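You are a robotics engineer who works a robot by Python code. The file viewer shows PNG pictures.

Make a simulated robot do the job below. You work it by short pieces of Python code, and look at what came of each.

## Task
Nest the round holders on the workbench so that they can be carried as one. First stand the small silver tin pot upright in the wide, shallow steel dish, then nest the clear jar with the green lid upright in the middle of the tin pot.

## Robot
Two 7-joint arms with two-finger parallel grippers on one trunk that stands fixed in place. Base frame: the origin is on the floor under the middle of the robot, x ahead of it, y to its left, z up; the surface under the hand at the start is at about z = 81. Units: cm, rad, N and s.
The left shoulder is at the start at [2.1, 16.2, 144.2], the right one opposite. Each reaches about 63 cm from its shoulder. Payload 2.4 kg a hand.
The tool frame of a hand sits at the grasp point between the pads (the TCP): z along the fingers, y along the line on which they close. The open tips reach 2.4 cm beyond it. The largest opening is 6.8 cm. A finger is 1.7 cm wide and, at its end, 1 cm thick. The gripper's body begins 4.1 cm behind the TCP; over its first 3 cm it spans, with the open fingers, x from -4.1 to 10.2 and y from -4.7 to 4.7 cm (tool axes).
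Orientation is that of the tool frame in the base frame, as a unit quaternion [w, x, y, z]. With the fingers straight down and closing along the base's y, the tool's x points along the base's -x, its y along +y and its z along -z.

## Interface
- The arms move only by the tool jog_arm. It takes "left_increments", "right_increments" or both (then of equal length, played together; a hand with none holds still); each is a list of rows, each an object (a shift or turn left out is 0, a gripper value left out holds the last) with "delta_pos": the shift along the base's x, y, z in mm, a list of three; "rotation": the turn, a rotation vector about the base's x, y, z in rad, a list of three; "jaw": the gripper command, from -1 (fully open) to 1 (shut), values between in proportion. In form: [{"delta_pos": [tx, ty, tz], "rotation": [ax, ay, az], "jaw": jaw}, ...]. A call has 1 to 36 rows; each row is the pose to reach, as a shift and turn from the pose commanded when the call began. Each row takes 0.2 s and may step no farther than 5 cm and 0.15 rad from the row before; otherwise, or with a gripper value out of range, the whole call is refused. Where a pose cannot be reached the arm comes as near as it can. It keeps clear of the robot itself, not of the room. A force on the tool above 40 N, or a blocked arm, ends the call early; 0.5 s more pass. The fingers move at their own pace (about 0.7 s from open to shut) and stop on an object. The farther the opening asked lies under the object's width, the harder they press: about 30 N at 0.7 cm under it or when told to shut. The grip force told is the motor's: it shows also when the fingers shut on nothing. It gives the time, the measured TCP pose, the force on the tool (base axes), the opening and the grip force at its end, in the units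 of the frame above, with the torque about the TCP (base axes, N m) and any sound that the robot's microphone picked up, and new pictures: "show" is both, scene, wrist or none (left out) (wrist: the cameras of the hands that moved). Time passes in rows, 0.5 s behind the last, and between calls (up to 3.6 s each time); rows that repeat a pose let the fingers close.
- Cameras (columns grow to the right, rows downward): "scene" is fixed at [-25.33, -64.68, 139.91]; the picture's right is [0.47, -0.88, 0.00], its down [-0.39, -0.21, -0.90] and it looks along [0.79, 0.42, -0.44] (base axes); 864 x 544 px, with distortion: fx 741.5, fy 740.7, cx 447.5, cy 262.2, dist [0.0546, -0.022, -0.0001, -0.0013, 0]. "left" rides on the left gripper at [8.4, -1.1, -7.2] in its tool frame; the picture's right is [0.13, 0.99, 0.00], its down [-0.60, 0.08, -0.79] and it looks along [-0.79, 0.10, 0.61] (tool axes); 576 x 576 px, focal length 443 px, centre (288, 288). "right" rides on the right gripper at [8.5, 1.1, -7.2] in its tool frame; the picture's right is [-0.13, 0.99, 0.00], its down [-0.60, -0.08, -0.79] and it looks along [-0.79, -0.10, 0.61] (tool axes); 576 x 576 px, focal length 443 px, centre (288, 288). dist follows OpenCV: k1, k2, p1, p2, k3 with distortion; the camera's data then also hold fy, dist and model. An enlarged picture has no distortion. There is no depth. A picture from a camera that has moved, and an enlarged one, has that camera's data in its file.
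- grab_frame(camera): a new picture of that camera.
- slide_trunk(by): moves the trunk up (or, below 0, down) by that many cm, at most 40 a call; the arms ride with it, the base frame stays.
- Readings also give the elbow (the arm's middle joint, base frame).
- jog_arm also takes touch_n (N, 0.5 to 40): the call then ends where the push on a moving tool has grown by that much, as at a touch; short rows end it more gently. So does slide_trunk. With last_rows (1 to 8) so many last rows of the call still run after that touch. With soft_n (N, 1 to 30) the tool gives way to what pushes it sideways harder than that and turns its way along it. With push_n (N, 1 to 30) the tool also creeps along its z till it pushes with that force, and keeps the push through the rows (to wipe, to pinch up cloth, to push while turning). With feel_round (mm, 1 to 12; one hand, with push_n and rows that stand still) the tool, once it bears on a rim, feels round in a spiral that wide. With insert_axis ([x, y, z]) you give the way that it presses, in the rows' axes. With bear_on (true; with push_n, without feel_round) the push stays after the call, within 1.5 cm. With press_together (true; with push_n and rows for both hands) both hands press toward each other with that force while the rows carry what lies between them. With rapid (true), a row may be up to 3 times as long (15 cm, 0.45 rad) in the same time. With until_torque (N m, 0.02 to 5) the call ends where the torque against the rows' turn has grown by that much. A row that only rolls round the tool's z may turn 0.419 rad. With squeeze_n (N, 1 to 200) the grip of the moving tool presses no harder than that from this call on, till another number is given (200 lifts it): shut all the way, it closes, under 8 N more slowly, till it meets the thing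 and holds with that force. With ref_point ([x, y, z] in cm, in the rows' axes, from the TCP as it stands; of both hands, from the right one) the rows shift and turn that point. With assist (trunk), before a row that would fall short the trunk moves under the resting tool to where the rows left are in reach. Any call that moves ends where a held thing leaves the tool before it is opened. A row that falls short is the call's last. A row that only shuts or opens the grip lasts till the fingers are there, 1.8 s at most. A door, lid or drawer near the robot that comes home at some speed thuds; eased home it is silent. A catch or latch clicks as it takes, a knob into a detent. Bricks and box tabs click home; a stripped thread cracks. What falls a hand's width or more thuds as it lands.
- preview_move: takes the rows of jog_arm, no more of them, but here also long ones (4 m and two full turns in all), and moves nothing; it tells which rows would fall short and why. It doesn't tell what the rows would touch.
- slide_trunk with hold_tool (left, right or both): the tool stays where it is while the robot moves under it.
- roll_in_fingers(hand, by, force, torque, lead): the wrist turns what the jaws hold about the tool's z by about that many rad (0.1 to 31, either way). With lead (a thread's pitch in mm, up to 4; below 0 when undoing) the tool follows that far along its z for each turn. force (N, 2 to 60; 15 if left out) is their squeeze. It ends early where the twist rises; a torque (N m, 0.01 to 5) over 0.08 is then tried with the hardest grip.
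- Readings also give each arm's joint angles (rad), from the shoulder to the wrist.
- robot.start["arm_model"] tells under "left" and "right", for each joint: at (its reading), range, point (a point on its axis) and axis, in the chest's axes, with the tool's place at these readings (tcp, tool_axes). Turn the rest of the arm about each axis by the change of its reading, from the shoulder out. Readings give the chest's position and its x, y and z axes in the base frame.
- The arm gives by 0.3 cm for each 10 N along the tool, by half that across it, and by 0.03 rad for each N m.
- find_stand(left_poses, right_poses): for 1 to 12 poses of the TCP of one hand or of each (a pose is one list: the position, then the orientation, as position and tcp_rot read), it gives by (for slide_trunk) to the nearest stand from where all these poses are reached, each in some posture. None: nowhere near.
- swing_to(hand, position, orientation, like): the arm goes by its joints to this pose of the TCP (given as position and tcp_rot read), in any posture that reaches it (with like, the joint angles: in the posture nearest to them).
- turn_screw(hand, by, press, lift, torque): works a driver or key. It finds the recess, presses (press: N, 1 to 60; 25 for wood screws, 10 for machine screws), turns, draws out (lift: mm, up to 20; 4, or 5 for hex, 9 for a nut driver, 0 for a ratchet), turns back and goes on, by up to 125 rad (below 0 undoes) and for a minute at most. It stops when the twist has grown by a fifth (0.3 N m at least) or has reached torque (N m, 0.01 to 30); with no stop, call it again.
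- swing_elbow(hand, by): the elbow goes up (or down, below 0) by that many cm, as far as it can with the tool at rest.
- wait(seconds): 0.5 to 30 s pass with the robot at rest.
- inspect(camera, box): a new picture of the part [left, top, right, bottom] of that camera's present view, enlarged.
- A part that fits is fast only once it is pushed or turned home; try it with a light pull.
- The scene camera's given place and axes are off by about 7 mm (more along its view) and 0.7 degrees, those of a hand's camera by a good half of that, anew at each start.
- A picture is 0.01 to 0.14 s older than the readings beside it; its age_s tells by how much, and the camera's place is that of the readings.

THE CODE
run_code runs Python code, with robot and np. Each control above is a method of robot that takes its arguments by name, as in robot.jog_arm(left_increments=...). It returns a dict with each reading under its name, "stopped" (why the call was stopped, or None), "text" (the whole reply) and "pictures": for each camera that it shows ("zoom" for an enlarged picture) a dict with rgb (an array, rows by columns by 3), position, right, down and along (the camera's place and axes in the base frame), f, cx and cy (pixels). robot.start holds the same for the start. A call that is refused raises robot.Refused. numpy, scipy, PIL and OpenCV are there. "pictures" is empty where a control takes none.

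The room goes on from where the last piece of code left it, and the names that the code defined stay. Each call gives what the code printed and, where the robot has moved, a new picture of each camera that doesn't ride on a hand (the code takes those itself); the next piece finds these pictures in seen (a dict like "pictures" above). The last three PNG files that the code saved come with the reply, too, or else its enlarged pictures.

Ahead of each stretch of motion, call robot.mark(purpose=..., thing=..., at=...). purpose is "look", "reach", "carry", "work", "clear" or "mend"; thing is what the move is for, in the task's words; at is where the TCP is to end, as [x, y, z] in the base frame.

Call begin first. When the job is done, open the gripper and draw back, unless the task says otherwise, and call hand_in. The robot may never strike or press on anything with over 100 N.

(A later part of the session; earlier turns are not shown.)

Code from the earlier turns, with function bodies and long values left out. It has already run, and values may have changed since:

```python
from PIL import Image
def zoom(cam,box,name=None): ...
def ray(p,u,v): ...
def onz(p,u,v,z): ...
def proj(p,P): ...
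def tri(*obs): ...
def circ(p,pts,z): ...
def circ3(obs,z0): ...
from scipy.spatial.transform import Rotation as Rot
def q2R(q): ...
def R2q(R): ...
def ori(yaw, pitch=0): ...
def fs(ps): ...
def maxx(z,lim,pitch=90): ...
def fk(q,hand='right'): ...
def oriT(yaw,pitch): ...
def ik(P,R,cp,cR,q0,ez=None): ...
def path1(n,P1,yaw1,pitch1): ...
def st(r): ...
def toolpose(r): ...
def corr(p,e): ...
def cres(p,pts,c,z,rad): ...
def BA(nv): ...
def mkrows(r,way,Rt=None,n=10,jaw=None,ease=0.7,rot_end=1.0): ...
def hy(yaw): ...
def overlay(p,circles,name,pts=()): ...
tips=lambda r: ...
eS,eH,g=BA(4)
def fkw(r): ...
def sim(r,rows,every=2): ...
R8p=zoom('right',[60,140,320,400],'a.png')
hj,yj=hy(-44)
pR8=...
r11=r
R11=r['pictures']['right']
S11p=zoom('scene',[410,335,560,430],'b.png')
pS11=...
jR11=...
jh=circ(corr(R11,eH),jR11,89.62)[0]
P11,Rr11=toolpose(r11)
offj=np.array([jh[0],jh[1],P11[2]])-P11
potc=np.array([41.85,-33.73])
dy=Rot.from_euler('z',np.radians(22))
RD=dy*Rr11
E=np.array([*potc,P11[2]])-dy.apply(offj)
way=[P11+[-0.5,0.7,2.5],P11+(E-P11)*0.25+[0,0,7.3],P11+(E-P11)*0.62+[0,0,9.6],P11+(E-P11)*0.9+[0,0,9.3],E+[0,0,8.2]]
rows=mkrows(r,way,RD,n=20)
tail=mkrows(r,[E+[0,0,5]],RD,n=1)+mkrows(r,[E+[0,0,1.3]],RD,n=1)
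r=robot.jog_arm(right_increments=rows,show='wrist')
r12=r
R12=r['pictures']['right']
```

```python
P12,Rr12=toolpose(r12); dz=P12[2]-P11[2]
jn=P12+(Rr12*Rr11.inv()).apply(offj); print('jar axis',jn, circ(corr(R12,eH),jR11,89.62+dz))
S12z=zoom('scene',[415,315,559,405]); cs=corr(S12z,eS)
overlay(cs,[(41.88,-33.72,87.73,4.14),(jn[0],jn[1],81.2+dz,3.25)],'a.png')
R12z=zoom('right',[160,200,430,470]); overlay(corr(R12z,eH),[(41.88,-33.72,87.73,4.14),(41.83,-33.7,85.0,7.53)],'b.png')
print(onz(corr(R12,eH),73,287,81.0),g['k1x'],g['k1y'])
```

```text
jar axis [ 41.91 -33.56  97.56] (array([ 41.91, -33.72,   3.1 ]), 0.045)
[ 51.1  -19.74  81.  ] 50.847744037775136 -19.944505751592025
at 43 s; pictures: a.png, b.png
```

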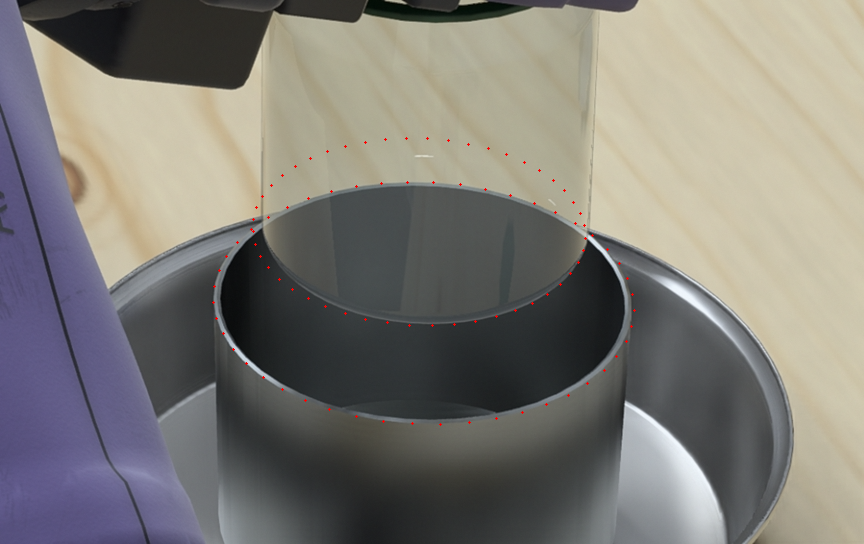

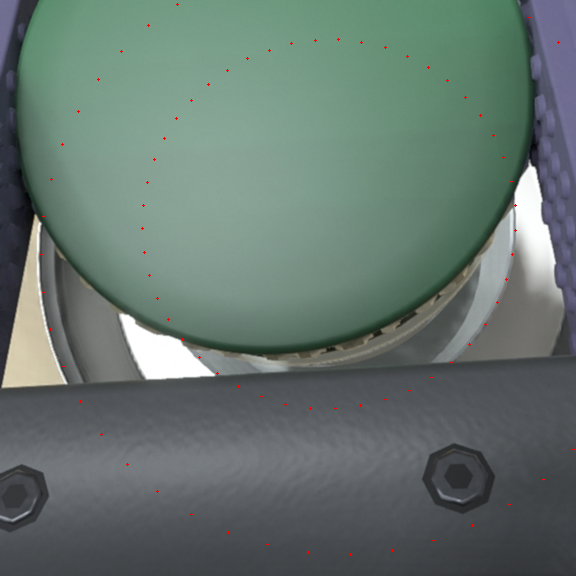

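```python
rows=mkrows(r,[P12+[-0.05,-0.05,-5.6]],None,n=11)
robot.mark(purpose='carry',thing='clear jar with the green lid',at=[41.38,-33.47,90.85])
r=robot.jog_arm(right_increments=rows,touch_n=3.5,show='wrist'); st(r); r13=r
R13=r['pictures']['right']; P13,Rr13=toolpose(r); dz=P13[2]-P11[2]
jn=P13+(Rr13*Rr11.inv()).apply(offj); print('jar axis',jn, circ(corr(R13,eH),jR11,89.62+dz))
overlay(corr(R13,eH),[(41.88,-33.72,87.73,4.14),(41.88,-33.72,89.62+dz,3.1)],'r.png')
S13=zoom('scene',[415,315,559,405]); overlay(corr(S13,eS),[(41.88,-33.72,87.73,4.14),(41.88,-33.72,89.62+dz,3.07)],'c.png')
```

```text
stopped None
clock 46.3
right_position [41.25, -33.46, 91.88]
right_tcp_rot [0.099, 0.836, -0.162, 0.515]
right_wrist_force [-0.3, 0.2, -0.4]
right_torque [0.01, 0.0, 0.01]
right_opening 6.06
right_gripper_force 17.8
right_joint angles [1.168, 1.592, -0.539, 2.293, 0.853, -1.321, -2.028]
right_elbow [9.91, -40.62, 93.09]
left_position [22.62, -1.56, 57.62]
left_wrist_force [0.0, 0.1, -0.6]
left_elbow [8.69, 14.28, 67.67]
chest position [6.31, -0.19, 92.1]
chest axes [[0.9693, 0.0006, -0.2461], [0.0, 1.0, 0.0023], [0.2461, -0.0022, 0.9693]]
trunk travel left (down, up) [-13.4, 71.5]
* right joints allow a turn about the tool's z of [4.887, -0.873]
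jar axis [ 41.73 -33.6   91.88] (array([ 41.8 , -33.78,   3.16]), 0.046)
at 46 s; pictures: scene, r.png, c.png
```

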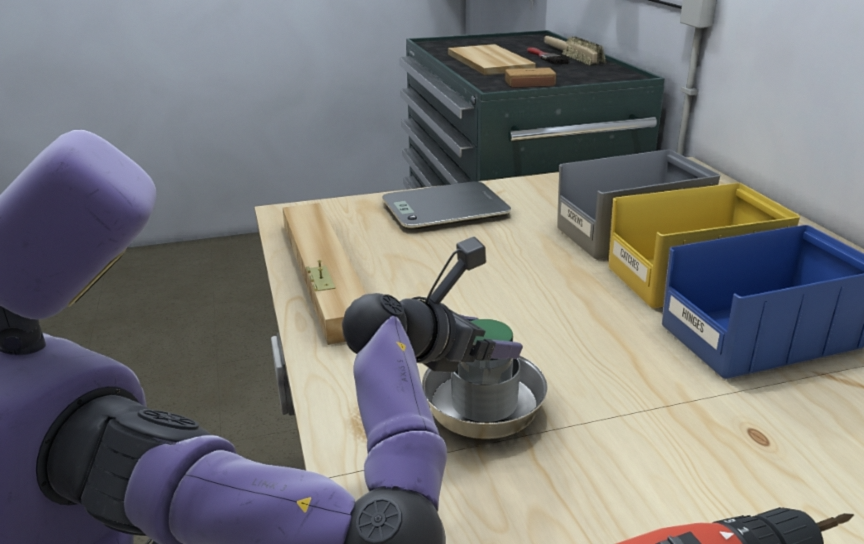

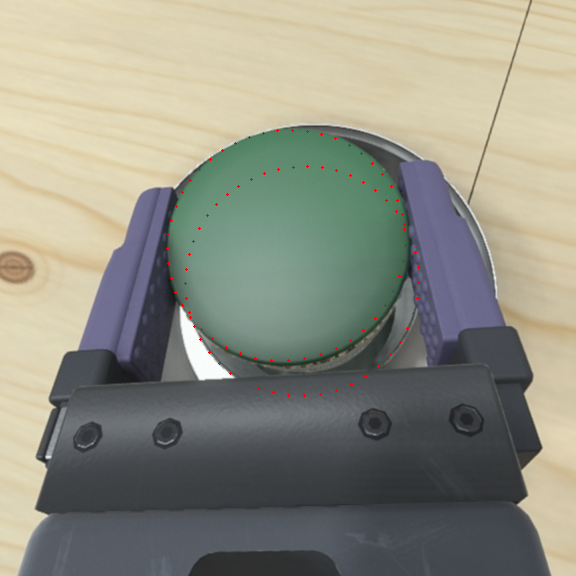

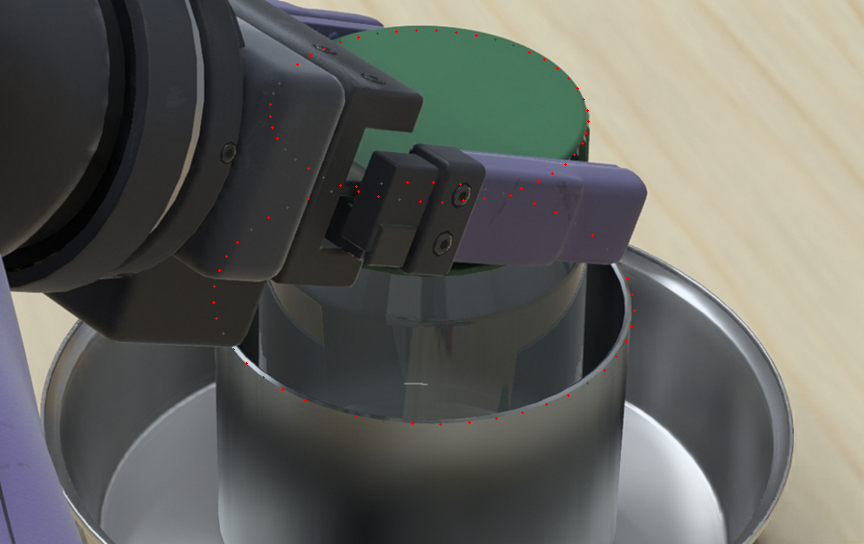

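```python
robot.mark(purpose='carry',thing='clear jar with the green lid',at=[41.3,-33.45,90.85])
r=robot.jog_arm(right_increments=[{'delta_pos':[0.5,0,-z]} for z in (3,5.5,7.5,9,10.5,12,13.5,15,16.5)],touch_n=3.5,show='wrist'); st(r); r14=r
R14=r['pictures']['right']; Image.fromarray(R14['rgb']).save('r.png')
S14=zoom('scene',[415,315,559,405],'c.png')
```

```text
stopped stopped in row 7 (right hand): the force on the tool changed by as much as was asked; the commanded pose now lies on the row's line, as far along as the tool got
clock 48.1
right_position [41.26, -33.45, 91.12]
right_tcp_rot [0.099, 0.836, -0.162, 0.515]
right_wrist_force [-0.6, -0.6, 0.6]
right_torque [-0.02, 0.01, 0.02]
right_opening 6.06
right_gripper_force 18.0
right_joint angles [1.143, 1.606, -0.562, 2.304, 0.822, -1.293, -1.995]
right_elbow [9.5, -40.43, 92.96]
left_position [22.62, -1.56, 57.62]
left_wrist_force [-0.1, -0.2, 0.4]
left_elbow [8.55, 14.43, 67.48]
chest position [6.29, -0.18, 92.1]
chest axes [[0.9693, 0.0005, -0.2459], [0.0, 1.0, 0.0022], [0.2459, -0.0021, 0.9693]]
trunk travel left (down, up) [-13.4, 71.5]
* right joints allow a turn about the tool's z of [4.887, -1.92]
* stopped in row 7 (right hand) the force on the tool changed by as much as was asked; the commanded pose now lies on the row's line, as far along as the tool got
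at 48 s; pictures: scene, r.png, c.png
```

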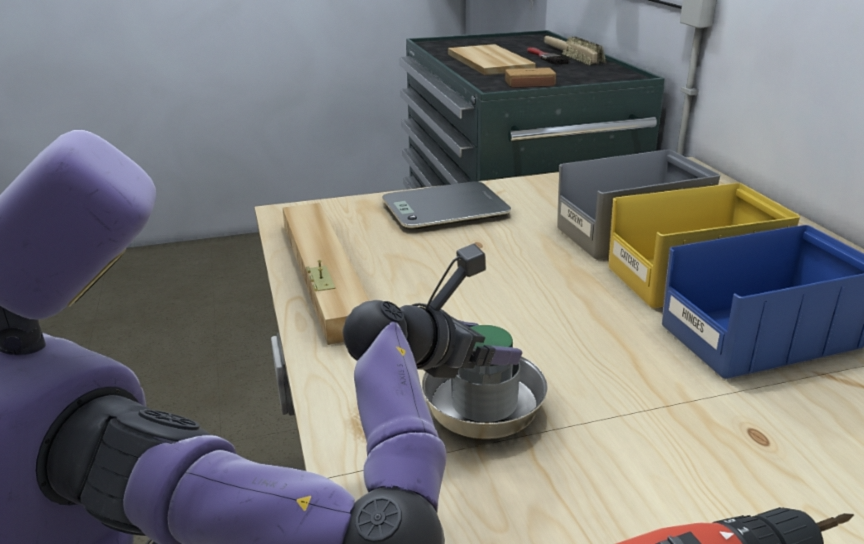

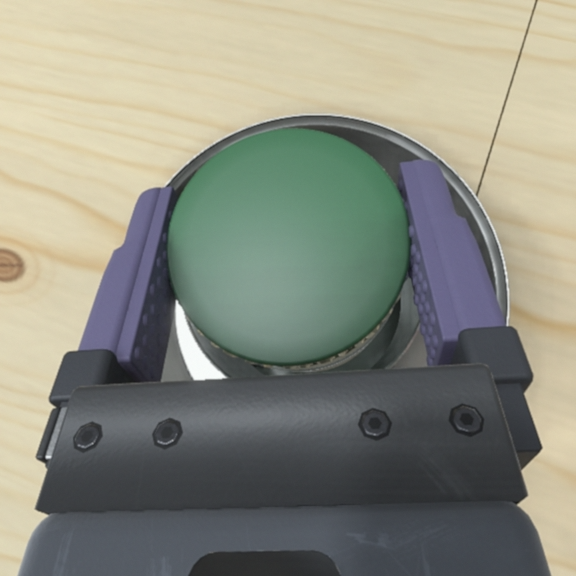

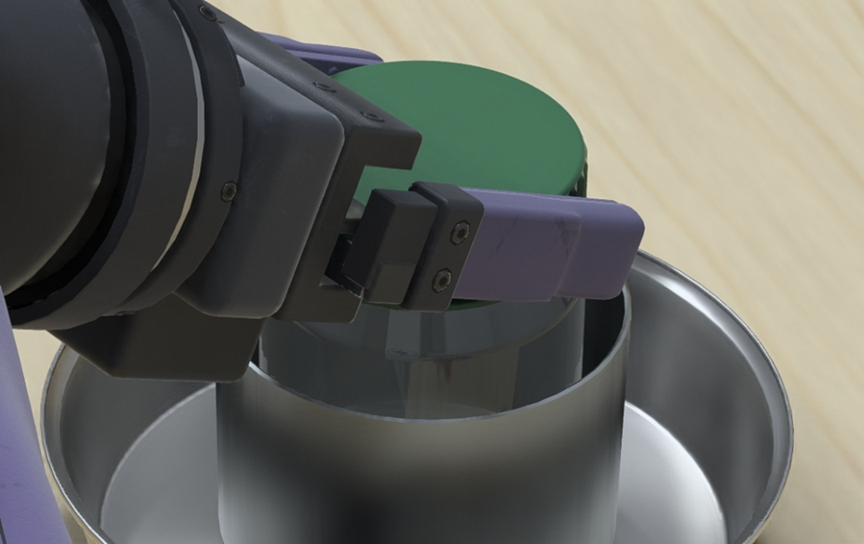

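```python
P14,_=toolpose(r)
end=P14+[-3,-1,11]
rows=[{'jaw':-1},{'jaw':-1}]+mkrows(r,[P14+[0,0,3.0],P14+[-0.5,0,6],end],None,n=10,jaw=-1)
pv=robot.preview_move(right_increments=rows)['text']; print(pv); sim(r,rows[2:],5)
if 'every row is in reach' in pv:
    robot.mark(purpose='clear',thing='clear jar with the green lid',at=end.tolist())
    r=robot.jog_arm(right_increments=rows,show='wrist'); st(r); r15=r
    R15=r['pictures']['right']; Image.fromarray(R15['rgb']).save('r.png')
    S15=zoom('scene',[385,315,595,447],'c.png')
```

```text
every row is in reach
[ 40.8  -33.45  96.95] [ 1.36  1.42 -0.44  2.2   0.95 -1.57 -2.23] 0.0 [ 13.15 -39.57  91.8 ]
[ 38.26 -34.45 102.12] [ 1.6   1.34 -0.39  2.1   1.04 -1.79 -2.39] 0.0 [ 14.82 -39.12  92.66]
stopped None
clock 51.1
right_position [38.4, -34.46, 102.2]
right_tcp_rot [0.099, 0.836, -0.162, 0.514]
right_wrist_force [-0.2, -0.1, 0.4]
right_torque [0.0, 0.02, -0.03]
right_opening 6.79
right_gripper_force 0.2
right_joint angles [1.587, 1.319, -0.368, 2.107, 1.028, -1.803, -2.395]
right_elbow [15.43, -39.19, 92.53]
left_position [22.62, -1.56, 57.62]
left_wrist_force [0.9, 0.8, -0.8]
left_elbow [8.55, 14.43, 67.48]
chest position [6.31, -0.19, 92.1]
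chest axes [[0.9693, 0.0006, -0.246], [0.0, 1.0, 0.0022], [0.246, -0.0022, 0.9693]]
trunk travel left (down, up) [-13.4, 71.5]
* right joints allow a turn about the tool's z of [2.094, -0.524]
at 51 s; pictures: scene, r.png, c.png
```

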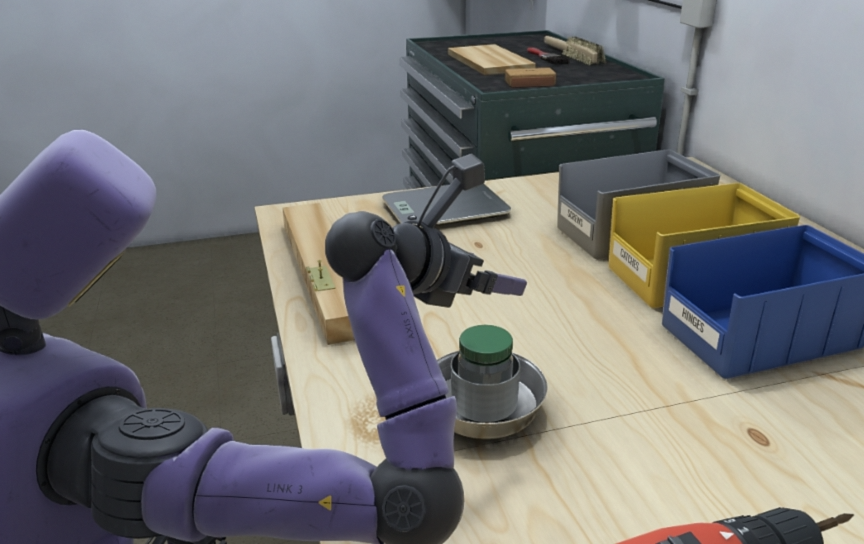

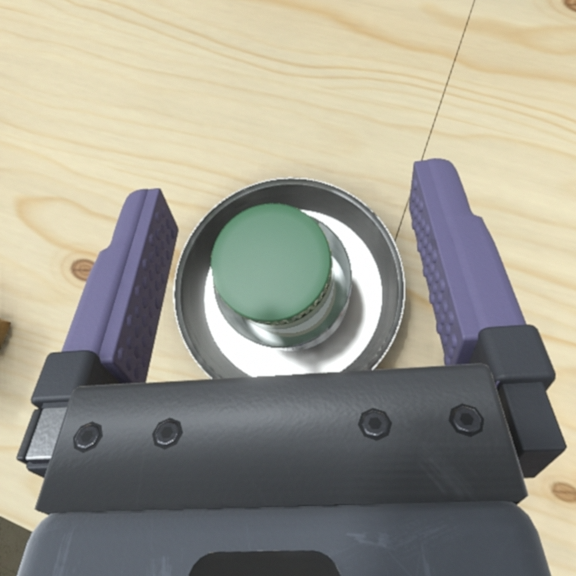

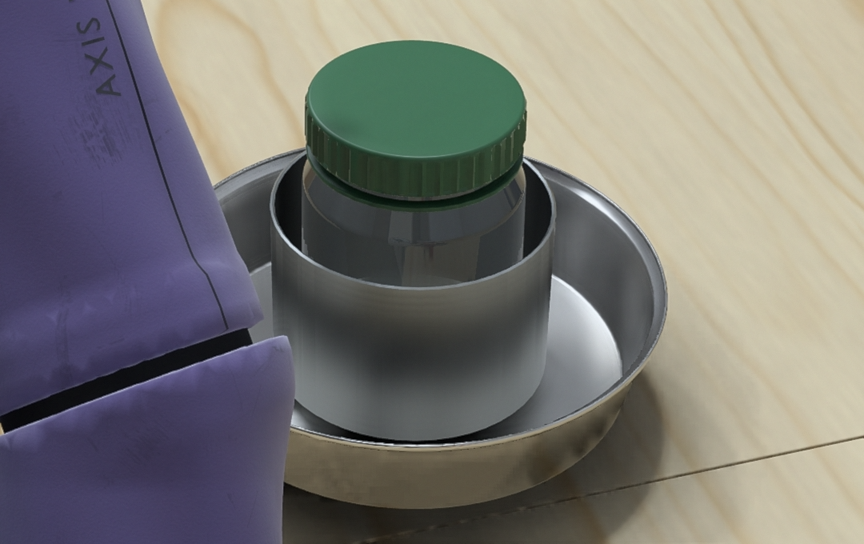

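```python
c15=corr(R15,eH); cs=corr(S15,eS)
lidR=[(211,263),(228,221),(273,203),(314,221),(331,262),(313,303),(271,321),(229,304)]
lidS=[(307,98),(335,59),(412,40),(490,57),(526,100),(495,141),(418,158),(340,141)]
potR=[(352,280),(340,318),(315,342),(285,349),(252,341),(226,318),(343,247)]
potS=[(270,210),(290,250),(345,279),(415,289),(490,277),(540,245),(556,208),(540,174),(290,167)]
dishR=[(174,290),(205,213),(290,178),(370,210),(405,290),(380,362),(205,371)]
print('lid',circ3([(c15,lidR),(cs,lidS)],91)); print('pot',circ3([(c15,potR),(cs,potS)],87.7)); print('dish',circ(c15,dishR,85.05))
```

```text
lid (array([ 41.98, -33.66,  91.29,   3.09]), 0.038)
pot (array([ 41.66, -33.76,  87.85,   4.06]), 0.056)
dish (array([ 41.81, -33.62,   7.54]), 0.062)
at 51 s; pictures: none, as the robot has not moved
```

```python
Z=zoom('right',[200,195,365,360],'b.png'); overlay(corr(Z,eH),[(41.88,-33.72,87.73,4.12),(41.88,-33.72,91.3,3.09)],'a.png')
```

```text
at 51 s; pictures: b.png, a.png
```

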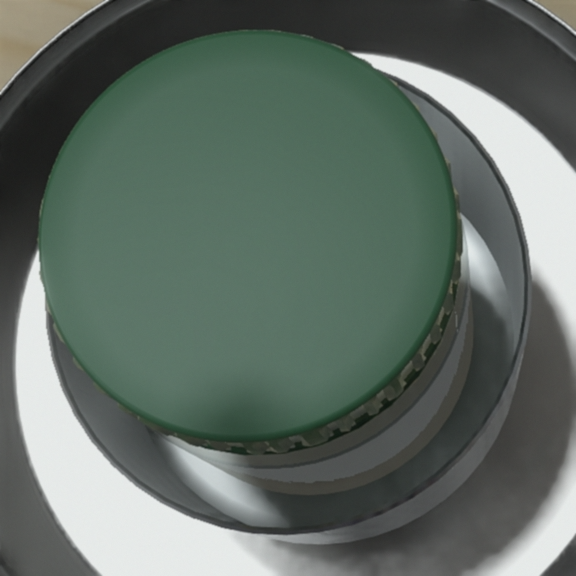

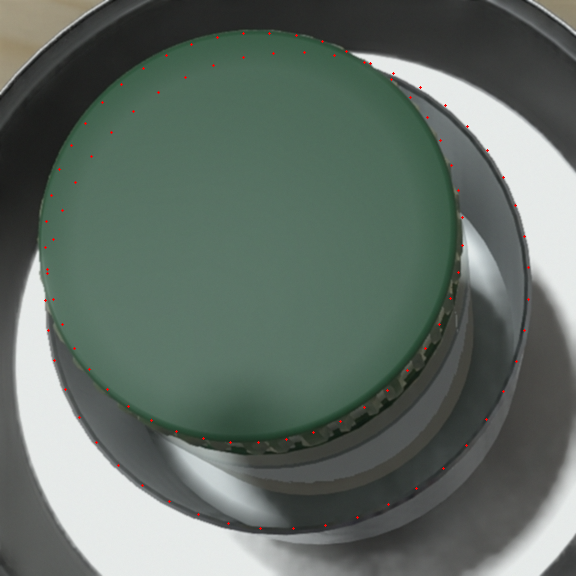

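Request:
hand_in()

```text
Handed in.
```

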